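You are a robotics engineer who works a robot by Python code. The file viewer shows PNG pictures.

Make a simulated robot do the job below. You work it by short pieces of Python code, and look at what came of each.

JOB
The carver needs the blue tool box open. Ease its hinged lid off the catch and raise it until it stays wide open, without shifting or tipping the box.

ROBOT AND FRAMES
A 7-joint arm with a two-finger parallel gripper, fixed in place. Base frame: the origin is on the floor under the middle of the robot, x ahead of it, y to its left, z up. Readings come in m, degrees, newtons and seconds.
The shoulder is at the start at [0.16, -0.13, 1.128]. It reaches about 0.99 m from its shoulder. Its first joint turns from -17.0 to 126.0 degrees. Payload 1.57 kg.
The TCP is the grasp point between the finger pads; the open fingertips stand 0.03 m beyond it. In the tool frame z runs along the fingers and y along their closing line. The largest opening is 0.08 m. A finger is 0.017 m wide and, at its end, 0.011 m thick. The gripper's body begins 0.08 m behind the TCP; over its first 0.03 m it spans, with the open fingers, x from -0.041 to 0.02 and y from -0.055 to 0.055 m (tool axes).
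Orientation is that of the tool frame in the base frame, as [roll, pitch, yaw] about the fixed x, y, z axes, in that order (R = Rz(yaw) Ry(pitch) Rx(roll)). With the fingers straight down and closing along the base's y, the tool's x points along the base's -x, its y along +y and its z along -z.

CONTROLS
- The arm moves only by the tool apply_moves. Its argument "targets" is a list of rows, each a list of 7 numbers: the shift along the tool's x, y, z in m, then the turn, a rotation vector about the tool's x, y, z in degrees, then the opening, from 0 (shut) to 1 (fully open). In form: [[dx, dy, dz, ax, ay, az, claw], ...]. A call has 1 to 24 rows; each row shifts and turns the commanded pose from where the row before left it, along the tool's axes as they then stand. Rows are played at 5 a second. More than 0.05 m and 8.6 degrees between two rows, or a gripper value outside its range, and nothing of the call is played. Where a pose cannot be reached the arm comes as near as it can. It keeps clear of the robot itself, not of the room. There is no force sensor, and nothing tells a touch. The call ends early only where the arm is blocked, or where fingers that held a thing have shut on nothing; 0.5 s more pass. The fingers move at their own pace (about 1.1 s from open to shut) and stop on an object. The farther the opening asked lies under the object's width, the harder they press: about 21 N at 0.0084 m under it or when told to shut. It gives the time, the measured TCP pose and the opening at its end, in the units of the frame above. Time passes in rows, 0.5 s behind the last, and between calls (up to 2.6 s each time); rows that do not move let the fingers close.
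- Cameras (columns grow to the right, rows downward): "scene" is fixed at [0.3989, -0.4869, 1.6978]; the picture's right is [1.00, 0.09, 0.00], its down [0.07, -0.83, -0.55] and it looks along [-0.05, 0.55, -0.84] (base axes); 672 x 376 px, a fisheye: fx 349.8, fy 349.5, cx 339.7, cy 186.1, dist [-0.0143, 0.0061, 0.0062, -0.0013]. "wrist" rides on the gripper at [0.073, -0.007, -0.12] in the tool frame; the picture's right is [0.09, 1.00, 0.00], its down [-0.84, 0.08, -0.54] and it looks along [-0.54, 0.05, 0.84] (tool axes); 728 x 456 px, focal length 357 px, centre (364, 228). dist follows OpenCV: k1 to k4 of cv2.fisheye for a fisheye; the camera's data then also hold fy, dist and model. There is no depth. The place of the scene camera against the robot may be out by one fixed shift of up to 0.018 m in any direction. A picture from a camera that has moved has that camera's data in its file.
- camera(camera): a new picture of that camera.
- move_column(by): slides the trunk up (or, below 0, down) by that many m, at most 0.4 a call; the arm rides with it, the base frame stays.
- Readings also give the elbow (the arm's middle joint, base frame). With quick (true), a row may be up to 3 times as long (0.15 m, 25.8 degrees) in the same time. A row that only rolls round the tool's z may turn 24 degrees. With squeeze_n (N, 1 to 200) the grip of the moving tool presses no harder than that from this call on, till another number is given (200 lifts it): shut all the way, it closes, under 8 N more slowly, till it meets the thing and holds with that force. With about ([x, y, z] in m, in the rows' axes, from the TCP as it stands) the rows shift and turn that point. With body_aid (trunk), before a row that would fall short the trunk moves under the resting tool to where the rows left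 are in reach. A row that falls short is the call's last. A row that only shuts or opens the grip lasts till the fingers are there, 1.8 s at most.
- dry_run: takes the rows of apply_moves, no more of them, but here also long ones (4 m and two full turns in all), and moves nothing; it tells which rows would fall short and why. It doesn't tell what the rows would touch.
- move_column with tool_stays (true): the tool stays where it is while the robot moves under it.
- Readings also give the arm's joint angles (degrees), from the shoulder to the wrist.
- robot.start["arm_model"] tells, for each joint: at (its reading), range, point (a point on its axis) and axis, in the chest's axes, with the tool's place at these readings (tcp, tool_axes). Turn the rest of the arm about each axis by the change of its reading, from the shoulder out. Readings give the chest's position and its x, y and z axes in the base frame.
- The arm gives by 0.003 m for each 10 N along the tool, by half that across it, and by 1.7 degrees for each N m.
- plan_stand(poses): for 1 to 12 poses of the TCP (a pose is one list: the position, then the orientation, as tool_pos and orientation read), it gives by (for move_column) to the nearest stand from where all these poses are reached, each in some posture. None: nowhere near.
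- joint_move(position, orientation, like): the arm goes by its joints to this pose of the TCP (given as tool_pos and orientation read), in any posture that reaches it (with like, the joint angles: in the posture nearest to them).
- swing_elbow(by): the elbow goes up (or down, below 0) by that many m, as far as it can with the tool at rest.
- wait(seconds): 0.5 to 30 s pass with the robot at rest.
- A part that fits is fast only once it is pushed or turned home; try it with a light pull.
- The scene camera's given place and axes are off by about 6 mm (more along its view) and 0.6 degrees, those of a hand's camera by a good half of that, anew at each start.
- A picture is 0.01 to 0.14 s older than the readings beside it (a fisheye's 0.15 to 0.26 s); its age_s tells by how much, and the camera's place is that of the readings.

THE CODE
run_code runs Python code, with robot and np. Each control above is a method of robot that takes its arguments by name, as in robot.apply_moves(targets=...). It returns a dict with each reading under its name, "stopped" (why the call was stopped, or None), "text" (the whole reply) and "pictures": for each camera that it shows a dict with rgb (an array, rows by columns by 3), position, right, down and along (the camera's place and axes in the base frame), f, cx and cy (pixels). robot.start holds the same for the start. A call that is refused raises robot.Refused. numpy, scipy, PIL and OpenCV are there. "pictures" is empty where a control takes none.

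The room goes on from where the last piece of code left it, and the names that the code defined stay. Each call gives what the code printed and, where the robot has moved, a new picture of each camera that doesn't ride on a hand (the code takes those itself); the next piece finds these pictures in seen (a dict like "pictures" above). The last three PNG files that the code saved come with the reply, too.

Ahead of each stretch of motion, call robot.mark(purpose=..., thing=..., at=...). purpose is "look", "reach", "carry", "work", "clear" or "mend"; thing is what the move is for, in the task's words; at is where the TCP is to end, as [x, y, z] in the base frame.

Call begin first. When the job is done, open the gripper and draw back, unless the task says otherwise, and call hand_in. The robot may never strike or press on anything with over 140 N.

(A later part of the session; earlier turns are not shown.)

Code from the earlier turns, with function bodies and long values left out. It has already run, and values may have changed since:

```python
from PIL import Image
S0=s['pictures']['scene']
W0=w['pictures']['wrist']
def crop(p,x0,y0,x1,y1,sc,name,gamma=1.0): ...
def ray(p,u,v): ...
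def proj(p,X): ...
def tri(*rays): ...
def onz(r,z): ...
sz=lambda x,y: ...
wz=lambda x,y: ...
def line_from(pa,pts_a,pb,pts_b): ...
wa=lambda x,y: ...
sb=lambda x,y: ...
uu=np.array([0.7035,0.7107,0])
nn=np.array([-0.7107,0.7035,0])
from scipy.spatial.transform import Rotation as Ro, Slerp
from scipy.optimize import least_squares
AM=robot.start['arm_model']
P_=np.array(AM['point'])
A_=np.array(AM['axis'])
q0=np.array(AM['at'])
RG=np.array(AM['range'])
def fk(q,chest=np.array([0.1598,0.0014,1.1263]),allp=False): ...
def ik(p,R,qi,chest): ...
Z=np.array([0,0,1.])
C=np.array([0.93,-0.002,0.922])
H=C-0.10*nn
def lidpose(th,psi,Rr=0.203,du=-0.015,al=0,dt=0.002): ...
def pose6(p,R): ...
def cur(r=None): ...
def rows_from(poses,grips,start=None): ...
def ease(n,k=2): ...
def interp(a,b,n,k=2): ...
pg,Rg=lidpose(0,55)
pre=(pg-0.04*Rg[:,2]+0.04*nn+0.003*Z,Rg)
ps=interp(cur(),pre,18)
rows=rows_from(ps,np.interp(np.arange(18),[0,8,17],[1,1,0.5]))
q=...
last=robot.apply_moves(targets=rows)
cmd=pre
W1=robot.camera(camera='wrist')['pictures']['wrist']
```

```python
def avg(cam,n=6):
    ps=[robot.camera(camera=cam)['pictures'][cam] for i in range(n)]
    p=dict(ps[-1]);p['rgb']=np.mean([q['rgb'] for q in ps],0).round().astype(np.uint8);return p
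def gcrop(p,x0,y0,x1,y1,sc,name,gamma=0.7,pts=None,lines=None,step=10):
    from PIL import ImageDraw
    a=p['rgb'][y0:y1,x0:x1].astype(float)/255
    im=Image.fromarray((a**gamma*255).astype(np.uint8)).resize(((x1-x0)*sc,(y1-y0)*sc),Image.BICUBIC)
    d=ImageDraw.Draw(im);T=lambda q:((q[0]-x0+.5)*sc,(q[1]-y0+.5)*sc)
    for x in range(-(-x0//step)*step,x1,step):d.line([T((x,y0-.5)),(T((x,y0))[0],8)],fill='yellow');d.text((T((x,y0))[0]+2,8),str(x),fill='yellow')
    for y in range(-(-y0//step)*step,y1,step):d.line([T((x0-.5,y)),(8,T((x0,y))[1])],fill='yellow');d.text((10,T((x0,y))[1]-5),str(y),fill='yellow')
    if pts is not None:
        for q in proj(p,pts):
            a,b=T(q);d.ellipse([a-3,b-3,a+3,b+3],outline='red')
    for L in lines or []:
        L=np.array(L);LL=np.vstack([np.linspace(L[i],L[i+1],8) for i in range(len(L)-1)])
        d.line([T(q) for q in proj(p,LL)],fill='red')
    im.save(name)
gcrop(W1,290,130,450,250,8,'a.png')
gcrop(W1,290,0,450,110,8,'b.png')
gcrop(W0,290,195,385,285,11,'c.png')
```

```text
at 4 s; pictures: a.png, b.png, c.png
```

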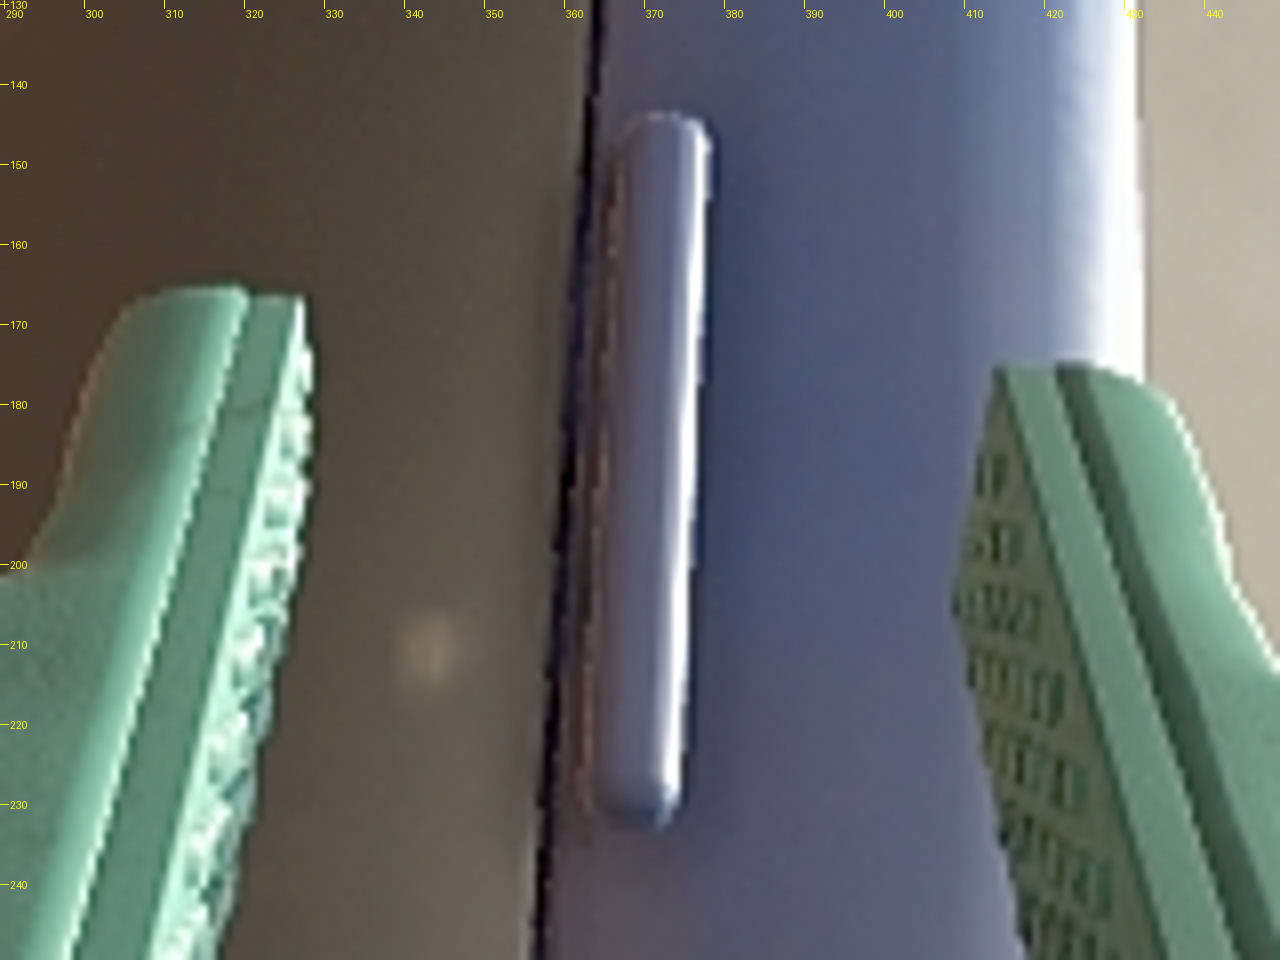

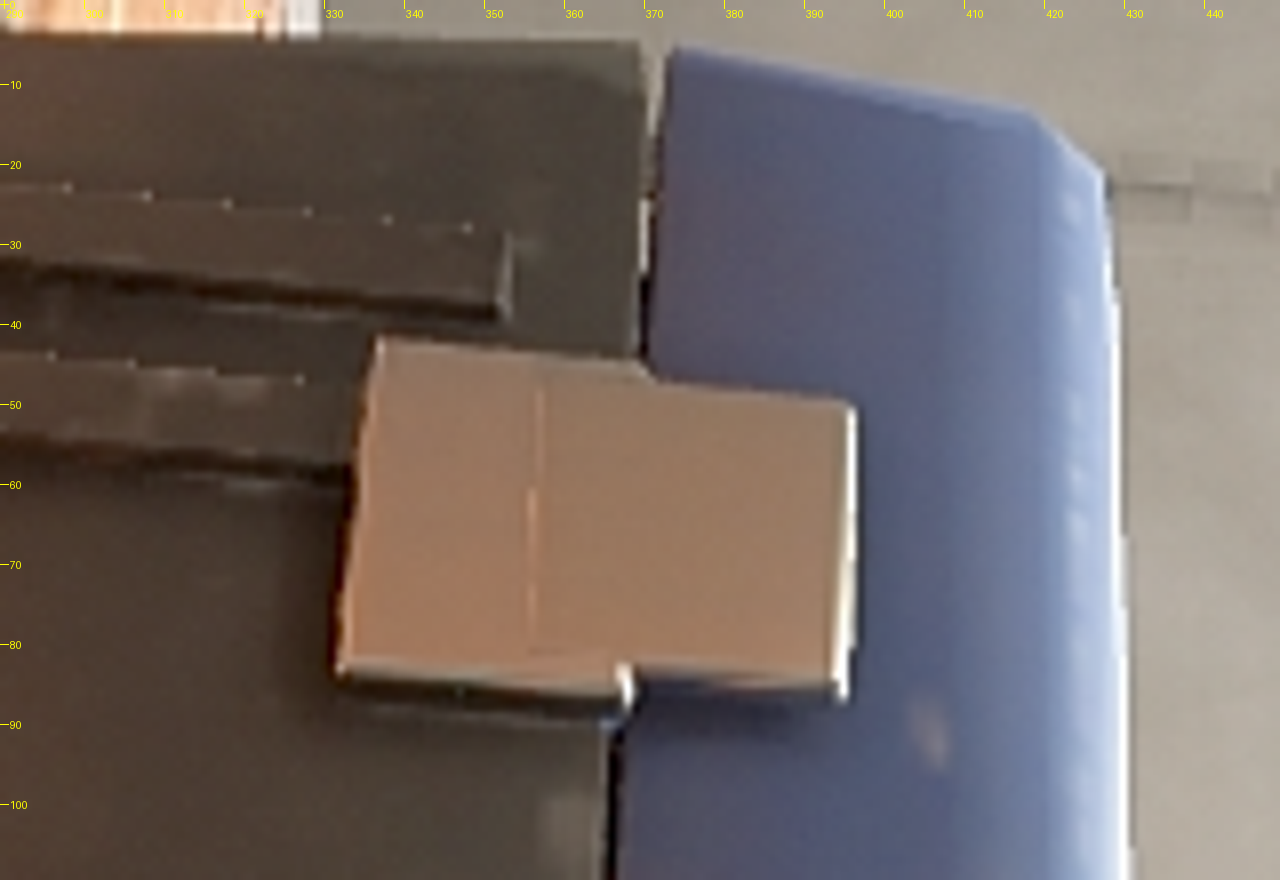

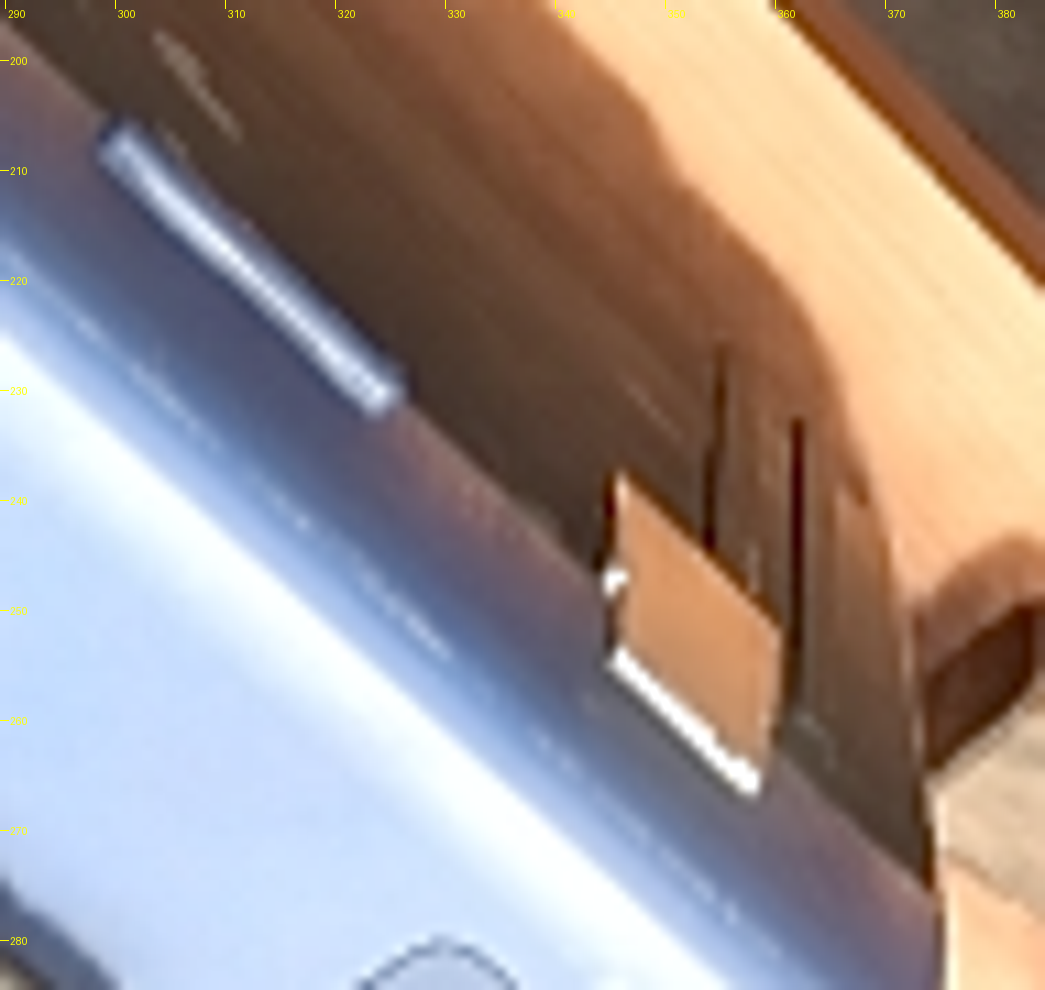

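```python
def B(X):X=np.array(X)-[C[0],C[1],0];return np.array([X@uu,X@nn,X[2]])
for n,a,b in [('latch bot in',(345.8,237.3),(332,83)),('latch bot out',(360.5,251),(336.5,42)),('latch top out',(358.6,265.3),(395.5,50)),('latch top in',(346,253.5),(394,83.5)),
  ('lip - front',(300.6,206.8),(369,227.5)),('lip + front',(325.3,229.8),(372.5,143.7)),('seam end',(374.5,276),(371,5.3)),('chip',(308.5,160.5),(142,240))]:
    X,e=tri(ray(W0,*a),ray(W1,*b));print(n,X,B(X),np.round(e,4))
# fingertips in tool frame
p,R=cur()
for n,a,b in [('near corner',(327,166.3),(414.3,175.3)),('far corner',(328,197.5),(408.3,205))]:
    o,d1=ray(W1,*a);_,d2=ray(W1,*b);d1=R.T@d1;d2=R.T@d2;o=R.T@(o-p)
    s=np.linalg.lstsq(np.c_[-d1,d2],[0,0.0399,0],rcond=None)[0];print(n,o+s[0]*d1,o+s[1]*d2)
    k=0.0399/(d2[1]/d2[2]-d1[1]/d1[2]);print('  ',o+d1/d1[2]*k,o+d2/d2[2]*k)
gcrop(W0,240,140,320,220,10,'a.png',0.6)
gcrop(W0,430,160,510,240,10,'b.png',0.6)
```

```text
latch bot in [0.906  0.1337 0.9004] [0.0796 0.1125 0.9004] [0.0034 0.0034]
latch bot out [0.9377 0.165  0.9003] [0.1241 0.1121 0.9003] [0.0043 0.0043]
latch top out [0.9368 0.1625 0.9484] [0.1217 0.1109 0.9484] [0.0035 0.0035]
latch top in [0.9108 0.1369 0.9477] [0.0853 0.1114 0.9477] [0.003 0.003]
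lip - front [0.8242 0.0506 0.9335] [-0.0371  0.1121  0.9335] [0.0021 0.0021]
lip + front [0.8699 0.0958 0.9333] [0.0273 0.1115 0.9333] [0.0022 0.0022]
seam end [0.9795 0.1988 0.9265] [0.1776 0.1061 0.9265] [0.0033 0.0033]
chip [0.7849 0.0496 0.8145] [-0.0654  0.1394  0.8145] [0.0013 0.0013]
near corner [ 0.0084 -0.0165  0.0289] [0.0078 0.0234 0.0286]
   [ 0.0085 -0.0165  0.0287] [0.0077 0.0234 0.0287]
far corner [-0.0101 -0.0158  0.034 ] [-0.0106  0.0241  0.0338]
   [-0.01   -0.0158  0.0339] [-0.0107  0.0241  0.0339]
at 4 s; pictures: a.png, b.png
```

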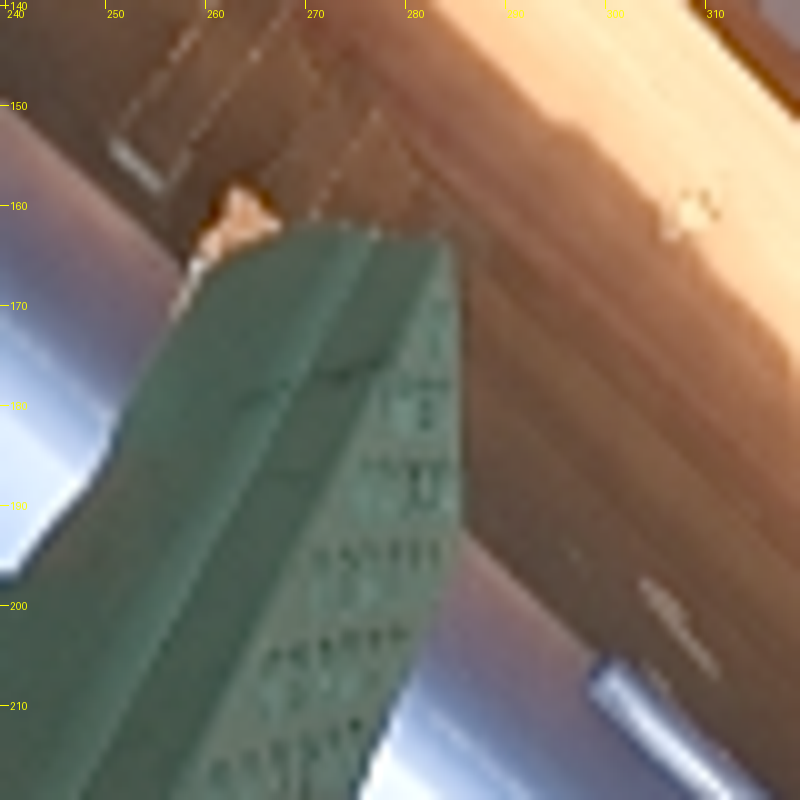

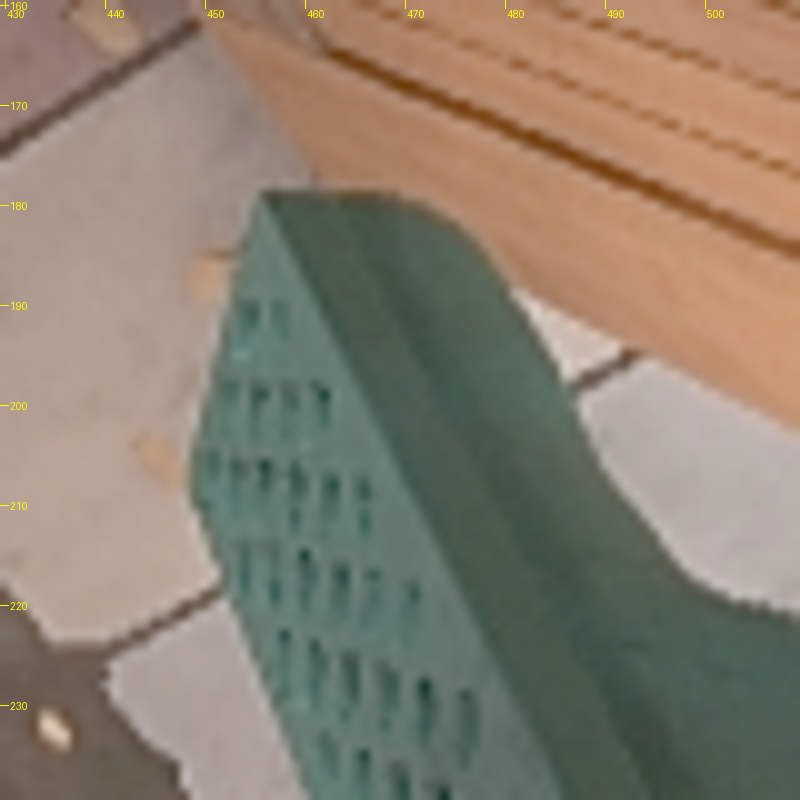

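```python
S1=avg('scene',6)
gcrop(S1,460,140,600,295,8,'a.png',0.8)
gcrop(W0,140,115,280,255,8,'b.png',0.8)
gcrop(W0,250,240,390,345,9,'c.png',1.3)
```

```text
at 4 s; pictures: a.png, b.png, c.png
```

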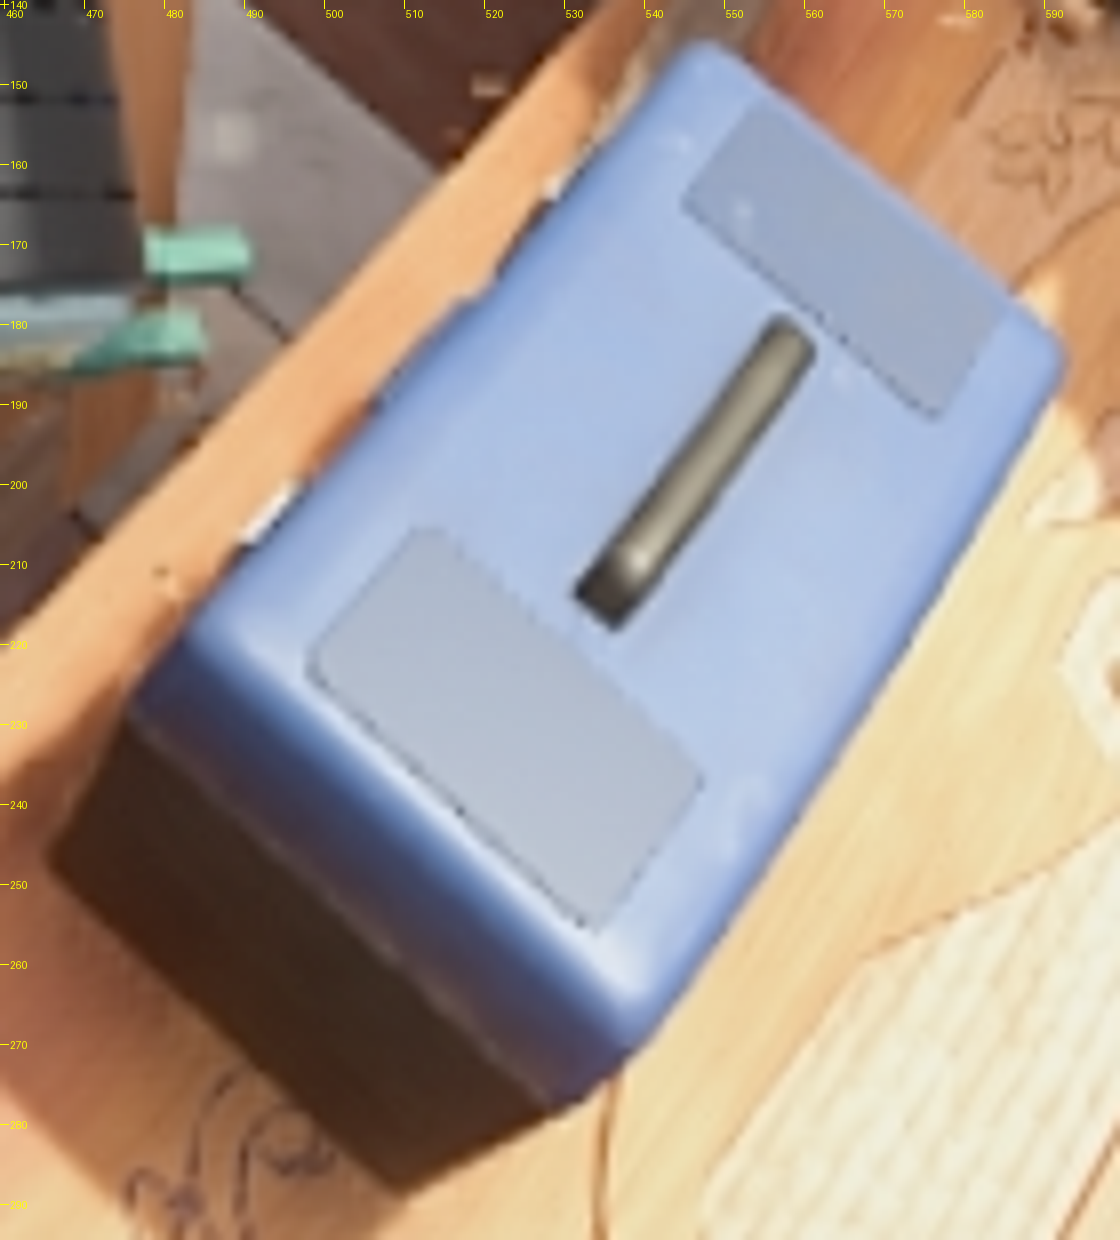

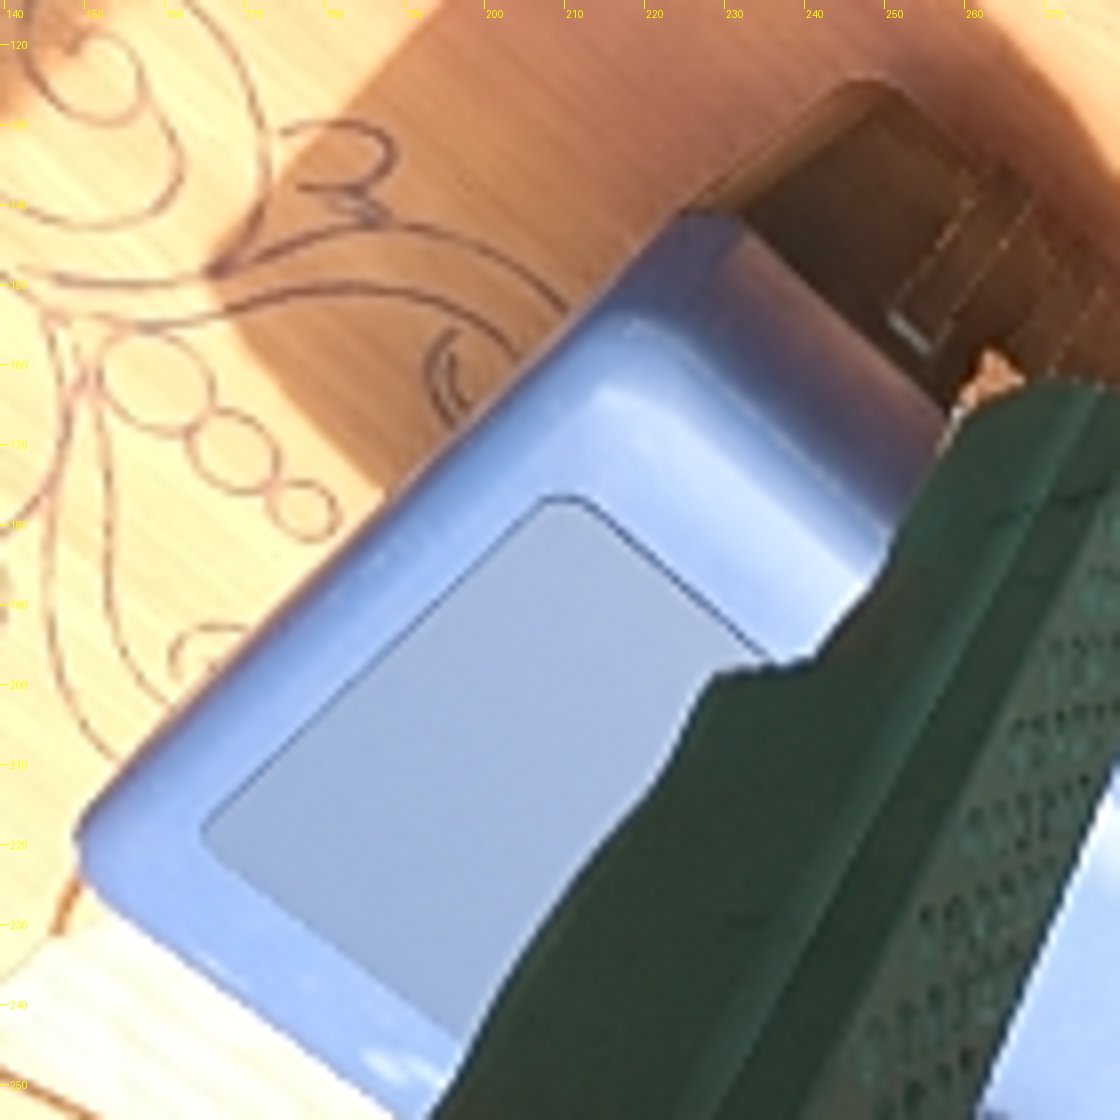

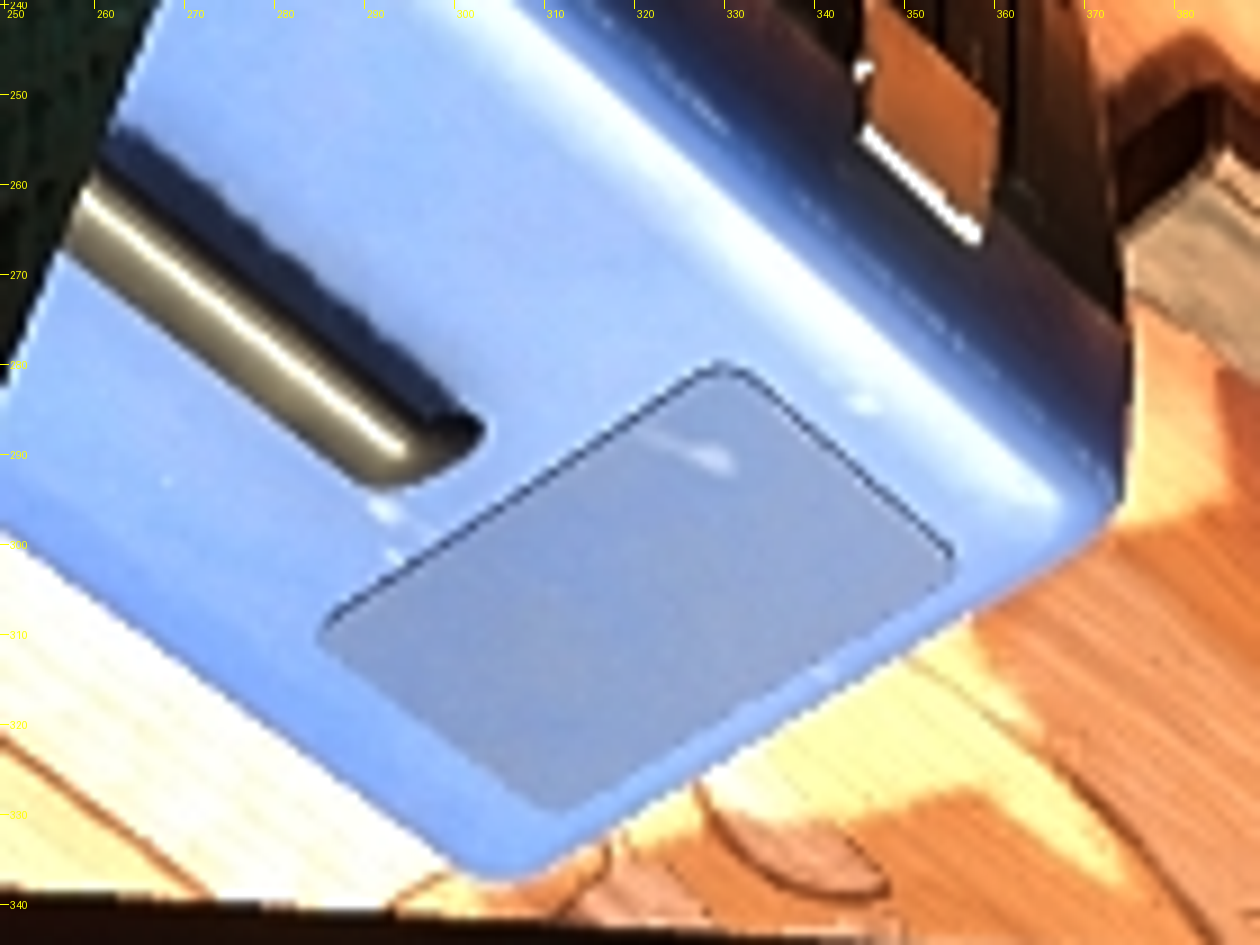

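```python
poses={'W0':cur(robot.start),'W1':cur()};pics={'W0':W0,'W1':W1,'S':S1}
def fixw(p,Rt,e):
    q=dict(p);Rr=Ro.from_rotvec(Rt@e[3:6]).as_matrix();q['position']=p['position']+Rt@e[:3]
    for k in('right','down','along'):q[k]=Rr@p[k]
    q['cx']=p['cx']-.5;q['cy']=p['cy']-.5
    return q
init=dict(cx=.93,cy=-.002,yaw=0.79,ui=.097,uo=.177,np_=.064,zt=.975,zs=.922,nw=.10,ul=.033,nl=.108,zl=.928,la=.085,lb=.128,lc=.088,ld=.125,ln=.108,lz0=.9,lz1=.947)
names=list(init)
sa=lambda x,y:(460+x/8-.5,140+y/8-.5);wb=lambda x,y:(140+x/8-.5,115+y/8-.5);wc=lambda x,y:(250+x/9-.5,240+y/9-.5);wd=lambda x,y:(290+x/11-.5,195+y/11-.5)
OB=[('S','(-ui,np_,zt)',sa(428,525)),('S','(-uo,np_,zt)',sa(306,665)),('S','(-uo,-np_,zt)',sa(592,931)),('S','(-ui,-np_,zt)',sa(704,782)),
('S','(ui,np_,zt)',sa(682,202)),('S','(uo,np_,zt)',sa(763,97)),('S','(uo,-np_,zt)',sa(1006,310)),('S','(ui,-np_,zt)',sa(934,419)),
('W0','(-uo,np_,zt)',wb(565,498)),('W0','(-uo,-np_,zt)',wb(202,830)),('W0','(ui,np_,zt)',wc(724,368)),('W0','(uo,np_,zt)',wc(955,563)),('W0','(uo,-np_,zt)',wc(556,810)),('W0','(ui,-np_,zt)',wc(319,634)),
('W0','(la,ln,lz0)',(345.8,237.3)),('W1','(la,ln,lz0)',(332,83)),('W0','(lb,ln,lz0)',(360.5,251)),('W1','(lb,ln,lz0)',(336.5,42)),
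('W0','(ld,ln,lz1)',(358.6,265.3)),('W1','(ld,ln,lz1)',(395.5,50)),('W0','(lc,ln,lz1)',(346,253.5)),('W1','(lc,ln,lz1)',(394,83.5)),
('W0','(-lb,ln,lz0)',(263.5,158.3)),('W1','(-la,ln,lz0)',(306.5,312)),('W1','(-lc,ln,lz1)',(390,321.5)),
('W0','(-ul,nl,zl)',(300.6,206.8)),('W1','(-ul,nl,zl)',(369,228.5)),('W0','(ul,nl,zl)',(325.3,229.8)),('W1','(ul,nl,zl)',(372.5,144))]
LN=[('W0',wb(750,233)),('W0',wb(935,405)),('W0',wd(0,20)),('W0',wd(410,405)),('W0',wd(780,760)),('W0',wd(925,890)),('W1',(363.7,131)),('W1',(356.5,249)),('W1',(365.8,108)),('W1',(353,311))]
FP=[[('S',sa(742,211)),('W0',wc(713,457))],[('S',sa(682,142)),('W0',wc(862,403))],[('S',sa(840,375)),('W0',wc(384,510))],[('S',(442,288)),('W0',(172,75))],[('S',(448,248)),('W0',(243,96))]]
FG=[('W0',(.0085,-.04015,.03),(283.5,163.2),.5),('W0',(.0085,.04015,.03),(455.3,178.5),.5),('W0',(-.0085,-.04015,.03),(285.5,194),1),('W0',(-.0085,.04015,.03),(448.3,208),1),
('W1',(.0085,-.01995,.03),(327,166.3),.5),('W1',(.0085,.01995,.03),(413.7,175.0),.5),('W1',(-.0085,-.01995,.03),(328,197.5),1),('W1',(-.0085,.01995,.03),(408.3,205),1)]
def unpack(x):
    d=dict(zip(names,x[12:]));cams={k:(fixw(p,poses[k][1],x[:6]) if k[0]=='W' else fixw(p,np.eye(3),x[6:12])) for k,p in pics.items()}
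    Rb=Ro.from_euler('z',d['yaw']).as_matrix();return d,cams,Rb,np.array([d['cx'],d['cy'],0])
def res(x,v=False):
    d,cams,Rb,c=unpack(x);r=[]
    for k,e,uv in OB:
        q=proj(cams[k],Rb@np.array(eval(e,{},d))+c)[0]-uv;r+=list(q/.6)
        if v:print(k,e,q.round(1))
    for k,uv in LN:
        a,b=proj(cams[k],[Rb@[-.03,d['nw'],d['zs']]+c,Rb@[.1,d['nw'],d['zs']]+c]);t=(b-a)/np.linalg.norm(b-a);q=(np.array(uv)-a)@[-t[1],t[0]];r.append(q/.4)
        if v:print(k,'seam',round(q,1))
    for f in FP:
        X,_=tri(*[ray(cams[k],*uv) for k,uv in f])
        for k,uv in f:r+=list((proj(cams[k],X)[0]-uv)/.8)
    for k,X,uv,s in FG:
        q=proj(cams[k],poses[k][0]+poses[k][1]@X)[0]-uv;r+=list(q/s/1.5)
        if v:print(k,X,q.round(1))
    return np.r_[r,x[:3]/.003,x[3:6]/.006,x[6:9]/.01,x[9:12]/.01]
sol=least_squares(res,np.r_[np.zeros(12),list(init.values())],x_scale=1e-3)
res(sol.x,True);sd=np.sqrt(np.diag(np.linalg.inv(sol.jac.T@sol.jac)))
print(sol.x[:12],sd[:12]);print({k:(round(a,4),round(b,4)) for k,a,b in zip(names,sol.x[12:].tolist(),sd[12:].tolist())})
```

```text
S (-ui,np_,zt) [-0.2  0.2]
S (-uo,np_,zt) [0.  0.2]
S (-uo,-np_,zt) [ 0.1 -0.1]
S (-ui,-np_,zt) [-0.2 -0.7]
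S (ui,np_,zt) [0.7 0.1]
S (uo,np_,zt) [0.1 0.8]
S (uo,-np_,zt) [-0.5 -0.2]
S (ui,-np_,zt) [ 0.2 -0. ]
W0 (-uo,np_,zt) [-0.2 -0.7]
W0 (-uo,-np_,zt) [-0.1  0.8]
W0 (ui,np_,zt) [ 0.3 -0.3]
W0 (uo,np_,zt) [0.2 0.2]
W0 (uo,-np_,zt) [-0.3  0. ]
W0 (ui,-np_,zt) [-0.  -0.1]
W0 (la,ln,lz0) [0.2 0.6]
W1 (la,ln,lz0) [-0.1 -1.1]
W0 (lb,ln,lz0) [-0.6  0.3]
W1 (lb,ln,lz0) [-0.2 -0.3]
W0 (ld,ln,lz1) [-0.1  0.1]
W1 (ld,ln,lz1) [-0.1  0. ]
W0 (lc,ln,lz1) [-0.1  0.2]
W1 (lc,ln,lz1) [0.6 0.9]
W0 (-lb,ln,lz0) [0.1 0.3]
W1 (-la,ln,lz0) [ 0.2 -0.8]
W1 (-lc,ln,lz1) [-0.5  0.5]
W0 (-ul,nl,zl) [ 0. -1.]
W1 (-ul,nl,zl) [-0.2  0.2]
W0 (ul,nl,zl) [ 0.4 -0.3]
W1 (ul,nl,zl) [0.4 0.6]
W0 seam 0.1
W0 seam -0.1
W0 seam -0.1
W0 seam -0.1
W0 seam 0.3
W0 seam -0.2
W1 seam -0.2
W1 seam -0.2
W1 seam 0.5
W1 seam 0.0
W0 (0.0085, -0.04015, 0.03) [1.4 0.9]
W0 (0.0085, 0.04015, 0.03) [2.1 0. ]
W0 (-0.0085, -0.04015, 0.03) [0.5 2.9]
W0 (-0.0085, 0.04015, 0.03) [1.2 1.9]
W1 (0.0085, -0.01995, 0.03) [-0.4 -0.2]
W1 (0.0085, 0.01995, 0.03) [-2.3 -1.9]
W1 (-0.0085, -0.01995, 0.03) [-2.5  0.8]
W1 (-0.0085, 0.01995, 0.03) [-2.3 -0.4]
[ 0.0026 -0.0021 -0.0036  0.0054 -0.0021  0.0039  0.0001  0.009  -0.0021
  0.001   0.0056 -0.0131] [0.0005 0.0003 0.0008 0.0012 0.003  0.0015 0.005  0.0053 0.0059 0.0063
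 0.0057 0.004 ]
{'cx': (0.9267, 0.0017), 'cy': (-0.0076, 0.0012), 'yaw': (0.7825, 0.0026), 'ui': (0.1021, 0.001), 'uo': (0.177, 0.0007), 'np_': (0.0621, 0.0005), 'zt': (0.9796, 0.002), 'zs': (0.9236, 0.0002), 'nw': (0.1033, 0.0015), 'ul': (0.0332, 0.0004), 'nl': (0.1085, 0.0016), 'zl': (0.9306, 0.0003), 'la': (0.089, 0.0007), 'lb': (0.1327, 0.0008), 'lc': (0.0923, 0.0007), 'ld': (0.1296, 0.0009), 'ln': (0.1083, 0.0015), 'lz0': (0.896, 0.0004), 'lz1': (0.9456, 0.0003)}
at 4 s; pictures: none, as the robot has not moved
```

```python
r=robot.camera(camera='wrist');print(r['text'],r.keys())
def camR(p):return np.c_[p['right'],p['down'],p['along']]
for k in('W0','W1'):
    p,R=poses[k];print(R.T@(pics[k]['position']-p),(R.T@camR(pics[k])).T)
print(r['pictures']['wrist']['position'])
Tc=poses['W0'][1].T@(W0['position']-poses['W0'][0]);Rc=poses['W0'][1].T@camR(W0)
def toolof(p):
    R=Ro.from_matrix(camR(p)@Rc.T).as_matrix();return p['position']-R@Tc,R
poses['W1']=toolof(W1);print(pose6(*poses['W1']),pose6(*pre))
sol=least_squares(res,np.r_[np.zeros(12),list(init.values())],x_scale=1e-3)
res(sol.x,True);sd=np.sqrt(np.diag(np.linalg.inv(sol.jac.T@sol.jac)))
print(sol.x[:12],sd[:12]);print({k:(round(a,4),round(b,4)) for k,a,b in zip(names,sol.x[12:].tolist(),sd[12:].tolist())})
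```

```text
taken dict_keys(['stopped', 'text', 'taken', 'pictures'])
[ 0.0733 -0.0072 -0.1197] [[ 0.0916  0.9958 -0.0013]
 [-0.8377  0.0764 -0.5408]
 [-0.5385  0.0507  0.8411]]
[ 0.0732 -0.0058 -0.1219] [[ 0.0903  0.9959 -0.0014]
 [-0.8385  0.0752 -0.5395]
 [-0.5372  0.05    0.842 ]]
[0.6141 0.1345 0.9188]
[0.7448597577637371, 0.08350786986481556, 0.9259880744184531, 89.90164653787627, -0.17684291002051702, 100.1907818948049] [0.7474247906002831, 0.08379704756678616, 0.927, 90.0, 0.0, 100.29154158086756]
S (-ui,np_,zt) [-0.2  0.2]
S (-uo,np_,zt) [0.  0.1]
S (-uo,-np_,zt) [ 0.1 -0.2]
S (-ui,-np_,zt) [-0.2 -0.7]
S (ui,np_,zt) [0.7 0.1]
S (uo,np_,zt) [0.  0.8]
S (uo,-np_,zt) [-0.5 -0.2]
S (ui,-np_,zt) [ 0.2 -0. ]
W0 (-uo,np_,zt) [-0.2 -0.7]
W0 (-uo,-np_,zt) [-0.   0.7]
W0 (ui,np_,zt) [ 0.2 -0.3]
W0 (uo,np_,zt) [0.2 0.2]
W0 (uo,-np_,zt) [-0.3  0.1]
W0 (ui,-np_,zt) [-0.  -0.1]
W0 (la,ln,lz0) [0.3 0.7]
W1 (la,ln,lz0) [-0.1 -1.1]
W0 (lb,ln,lz0) [-0.6  0.3]
W1 (lb,ln,lz0) [-0.2 -0.3]
W0 (ld,ln,lz1) [-0.1  0.1]
W1 (ld,ln,lz1) [-0.1  0. ]
W0 (lc,ln,lz1) [-0.1  0.1]
W1 (lc,ln,lz1) [0.6 0.9]
W0 (-lb,ln,lz0) [0.  0.3]
W1 (-la,ln,lz0) [ 0.1 -0.8]
W1 (-lc,ln,lz1) [-0.5  0.4]
W0 (-ul,nl,zl) [-0.1 -1. ]
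W1 (-ul,nl,zl) [-0.2  0.1]
W0 (ul,nl,zl) [ 0.4 -0.3]
W1 (ul,nl,zl) [0.4 0.6]
W0 seam 0.1
W0 seam -0.1
W0 seam -0.1
W0 seam -0.1
W0 seam 0.3
W0 seam -0.1
W1 seam -0.2
W1 seam -0.2
W1 seam 0.5
W1 seam 0.0
W0 (0.0085, -0.04015, 0.03) [0.1 0.1]
W0 (0.0085, 0.04015, 0.03) [ 0.6 -1. ]
W0 (-0.0085, -0.04015, 0.03) [-0.7  2.1]
W0 (-0.0085, 0.04015, 0.03) [-0.2  0.9]
W1 (0.0085, -0.01995, 0.03) [0.6 0.6]
W1 (0.0085, 0.01995, 0.03) [-0.5 -1. ]
W1 (-0.0085, -0.01995, 0.03) [-1.5  1.8]
W1 (-0.0085, 0.01995, 0.03) [-0.7  0.7]
[ 0.0023 -0.0011 -0.0041  0.0064 -0.0012  0.0052 -0.0001  0.0092 -0.0017
  0.0011  0.006  -0.0135] [0.0005 0.0003 0.0008 0.0012 0.003  0.0015 0.005  0.0053 0.0059 0.0064
 0.0057 0.004 ]
{'cx': (0.9261, 0.0017), 'cy': (-0.0078, 0.0012), 'yaw': (0.7821, 0.0026), 'ui': (0.102, 0.001), 'uo': (0.1768, 0.0007), 'np_': (0.0621, 0.0005), 'zt': (0.9801, 0.002), 'zs': (0.9242, 0.0002), 'nw': (0.1032, 0.0016), 'ul': (0.0332, 0.0004), 'nl': (0.1084, 0.0016), 'zl': (0.9311, 0.0003), 'la': (0.089, 0.0007), 'lb': (0.1327, 0.0008), 'lc': (0.0923, 0.0007), 'ld': (0.1296, 0.0009), 'ln': (0.1083, 0.0015), 'lz0': (0.8966, 0.0004), 'lz1': (0.9461, 0.0003)}
at 4 s; pictures: none, as the robot has not moved
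```

```python
last=robot.wait(seconds=0.5);print(last['text'])
r=robot.camera(camera='wrist');print(pose6(*toolof(r['pictures']['wrist'])))
```

```text
time: 4.6
tool_pos: [0.7473, 0.0846, 0.9255]
orientation: [89.9, -0.1, 100.2]
gripper_width: 0.0399
joint angles: [0.5, 67.8, 28.8, 119.6, 0.8, -95.1, 63.8]
elbow: [0.5449, -0.1172, 1.2484]
trunk travel left (down, up): [-0.703, 0.087]
chest position: [0.16, 0.0013, 1.1259]
chest axes: [[1.0, 0.0, -0.0006], [0.0, 1.0, -0.0003], [0.0006, 0.0003, 1.0]]
[0.7463173580818367, 0.08382244965013559, 0.9266479273805608, 90.04396609160477, -0.1321900490539748, 100.23685446012557]
at 5 s; pictures: scene
```

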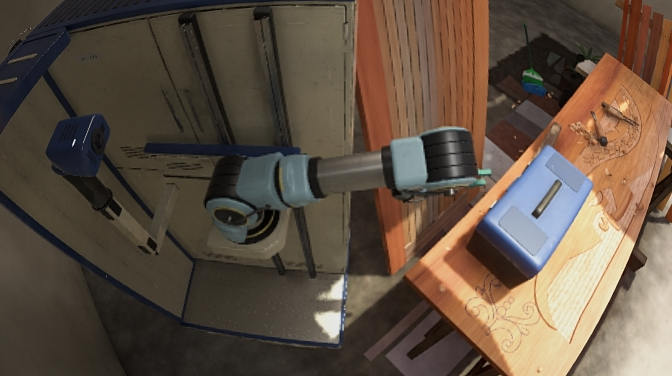

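```python
def setbox():
    global uu,nn,C,H,D
    D,cams,Rb,c=unpack(sol.x);uu=Rb[:,0];nn=Rb[:,1];C=c+D['zs']*Z;H=C-(D['nw']+0.002)*nn
setbox()
def graspose(gap,du=-0.012):
    return lidpose(0,55,Rr=2*D['nw']+0.002+gap,du=du,dt=D['zl']-D['zs'])
tg=graspose(0.014)
start=((cmd[0]+cur()[0])/2,cmd[1])
rows=rows_from(interp(start,tg,5),np.linspace(0.46,0.3,5),start)
print(tg[0],np.array(rows).sum(0))
robot.mark(purpose='reach',thing="lip of the blue tool box's lid",at=[float(v) for v in graspose(0.0005)[0]])
last=robot.apply_moves(targets=rows);print(last['text']);cmd=tg
W2=avg('wrist',4);print(pose6(*toolof(W2)))
crop(W2,0,0,728,456,2,'a.png',0.8)
gcrop(W2,290,100,450,250,7,'b.png')
```

```text
[0.804  0.0702 0.9311] [-0.0237  0.0049  0.0533  0.     -0.4819  0.      1.9   ]
time: 6.7
tool_pos: [0.8037, 0.0703, 0.9312]
orientation: [89.9, -0.1, 99.9]
gripper_width: 0.0238
joint angles: [2.0, 66.9, 27.2, 112.0, -0.6, -86.3, 65.3]
elbow: [0.5454, -0.127, 1.2514]
joints allow a turn about the tool's z of: [160.0, -250.0]
trunk travel left (down, up): [-0.703, 0.087]
chest position: [0.16, 0.0012, 1.1259]
chest axes: [[1.0, 0.0, -0.0006], [0.0, 1.0, -0.0003], [0.0006, 0.0003, 1.0]]
[0.8020730487124821, 0.06832595167048673, 0.933079587011397, 89.95668617876612, -0.0936324510402654, 99.7547304184059]
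at 7 s; pictures: scene, a.png, b.png
```

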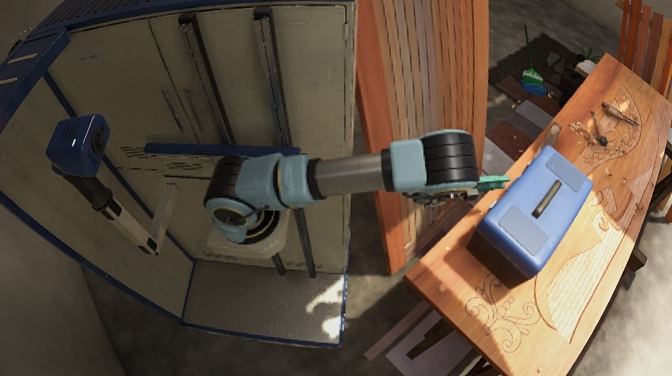

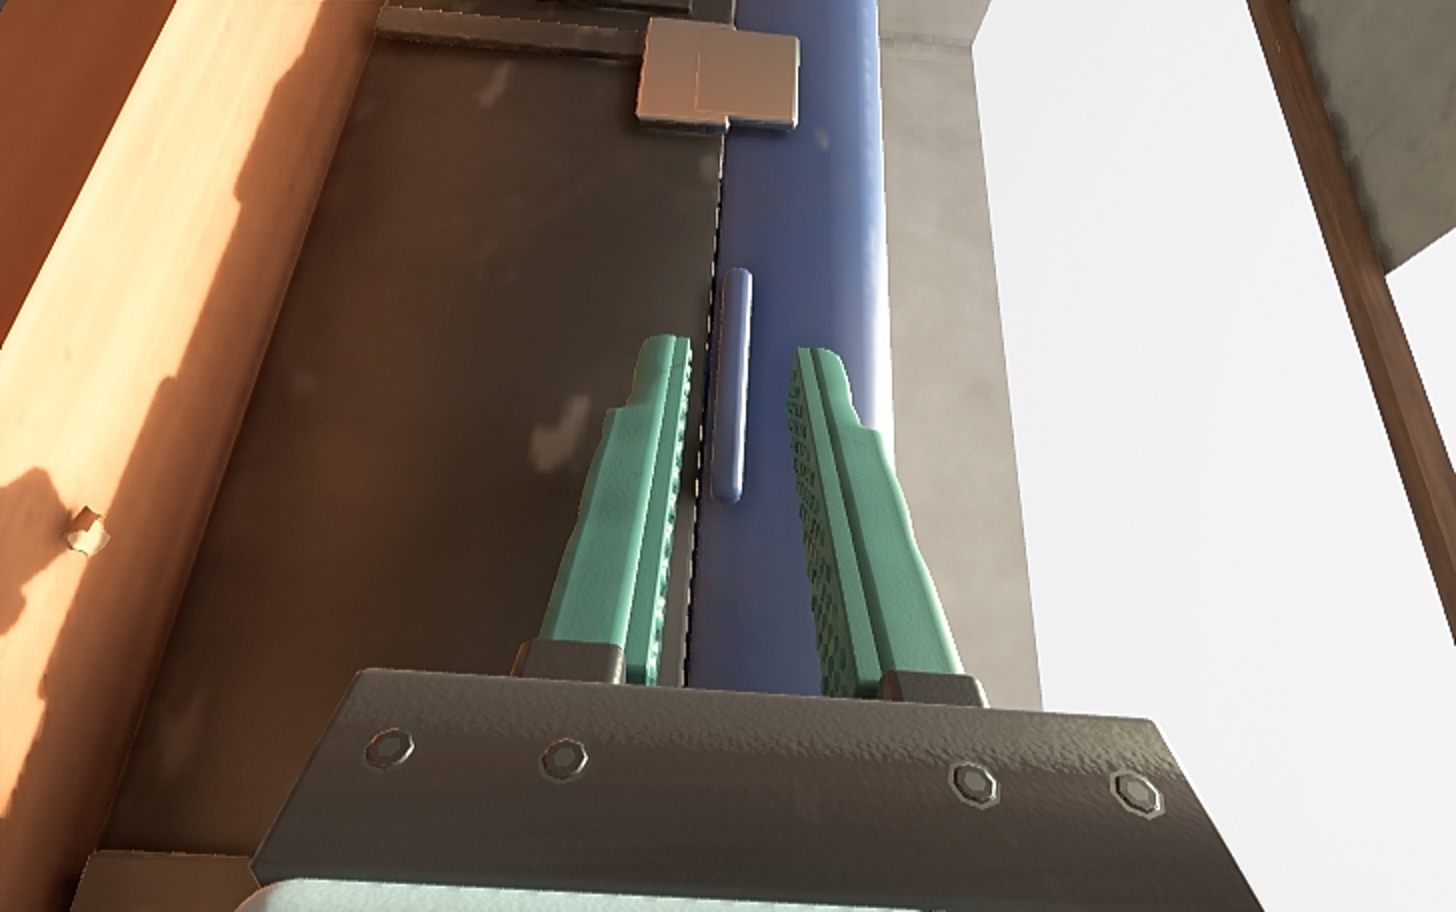

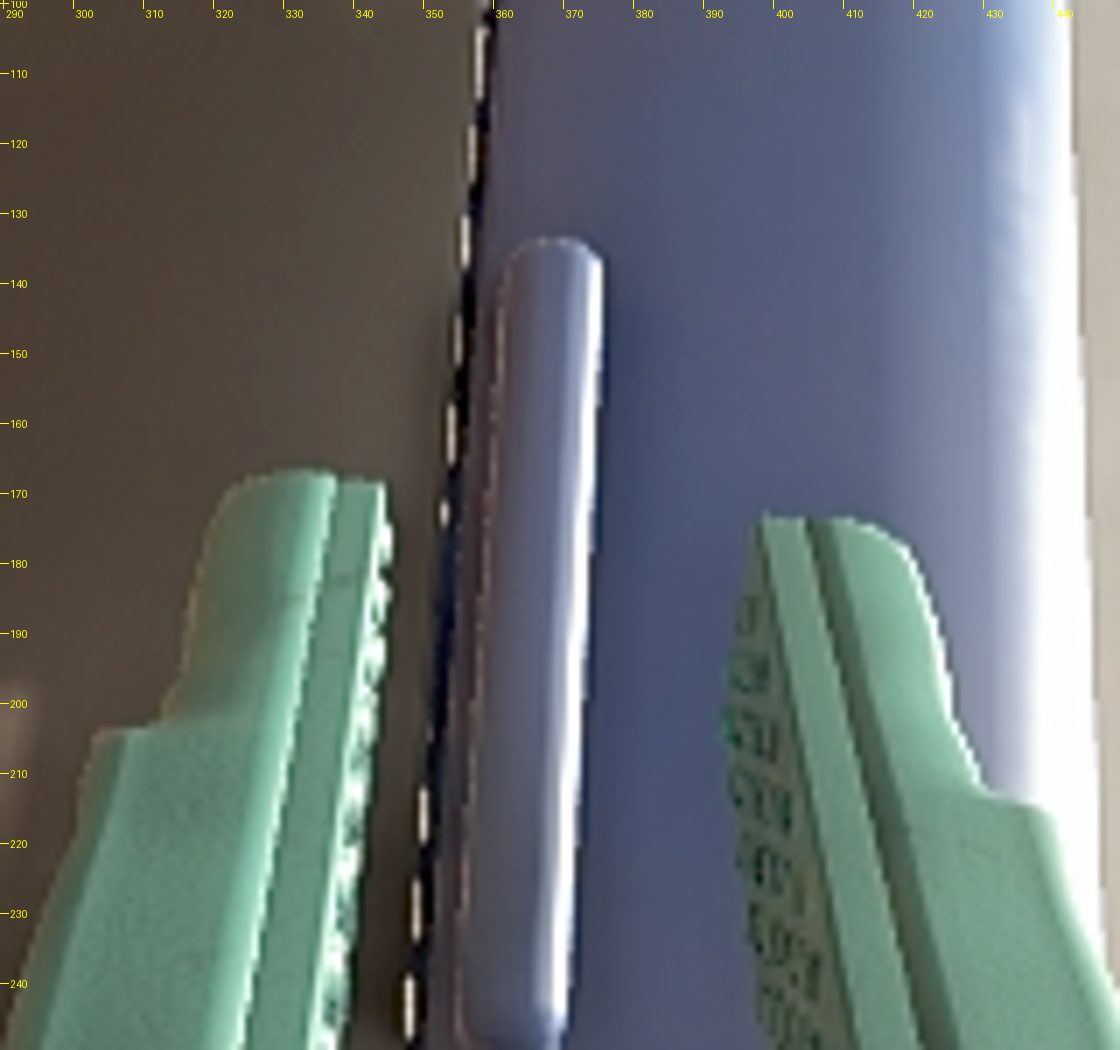

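```python
gcrop(W2,300,0,430,90,9,'a.png')
gcrop(W2,330,215,400,270,12,'b.png')
gcrop(W1,290,290,410,360,9,'c.png')
```

```text
at 7 s; pictures: a.png, b.png, c.png
```

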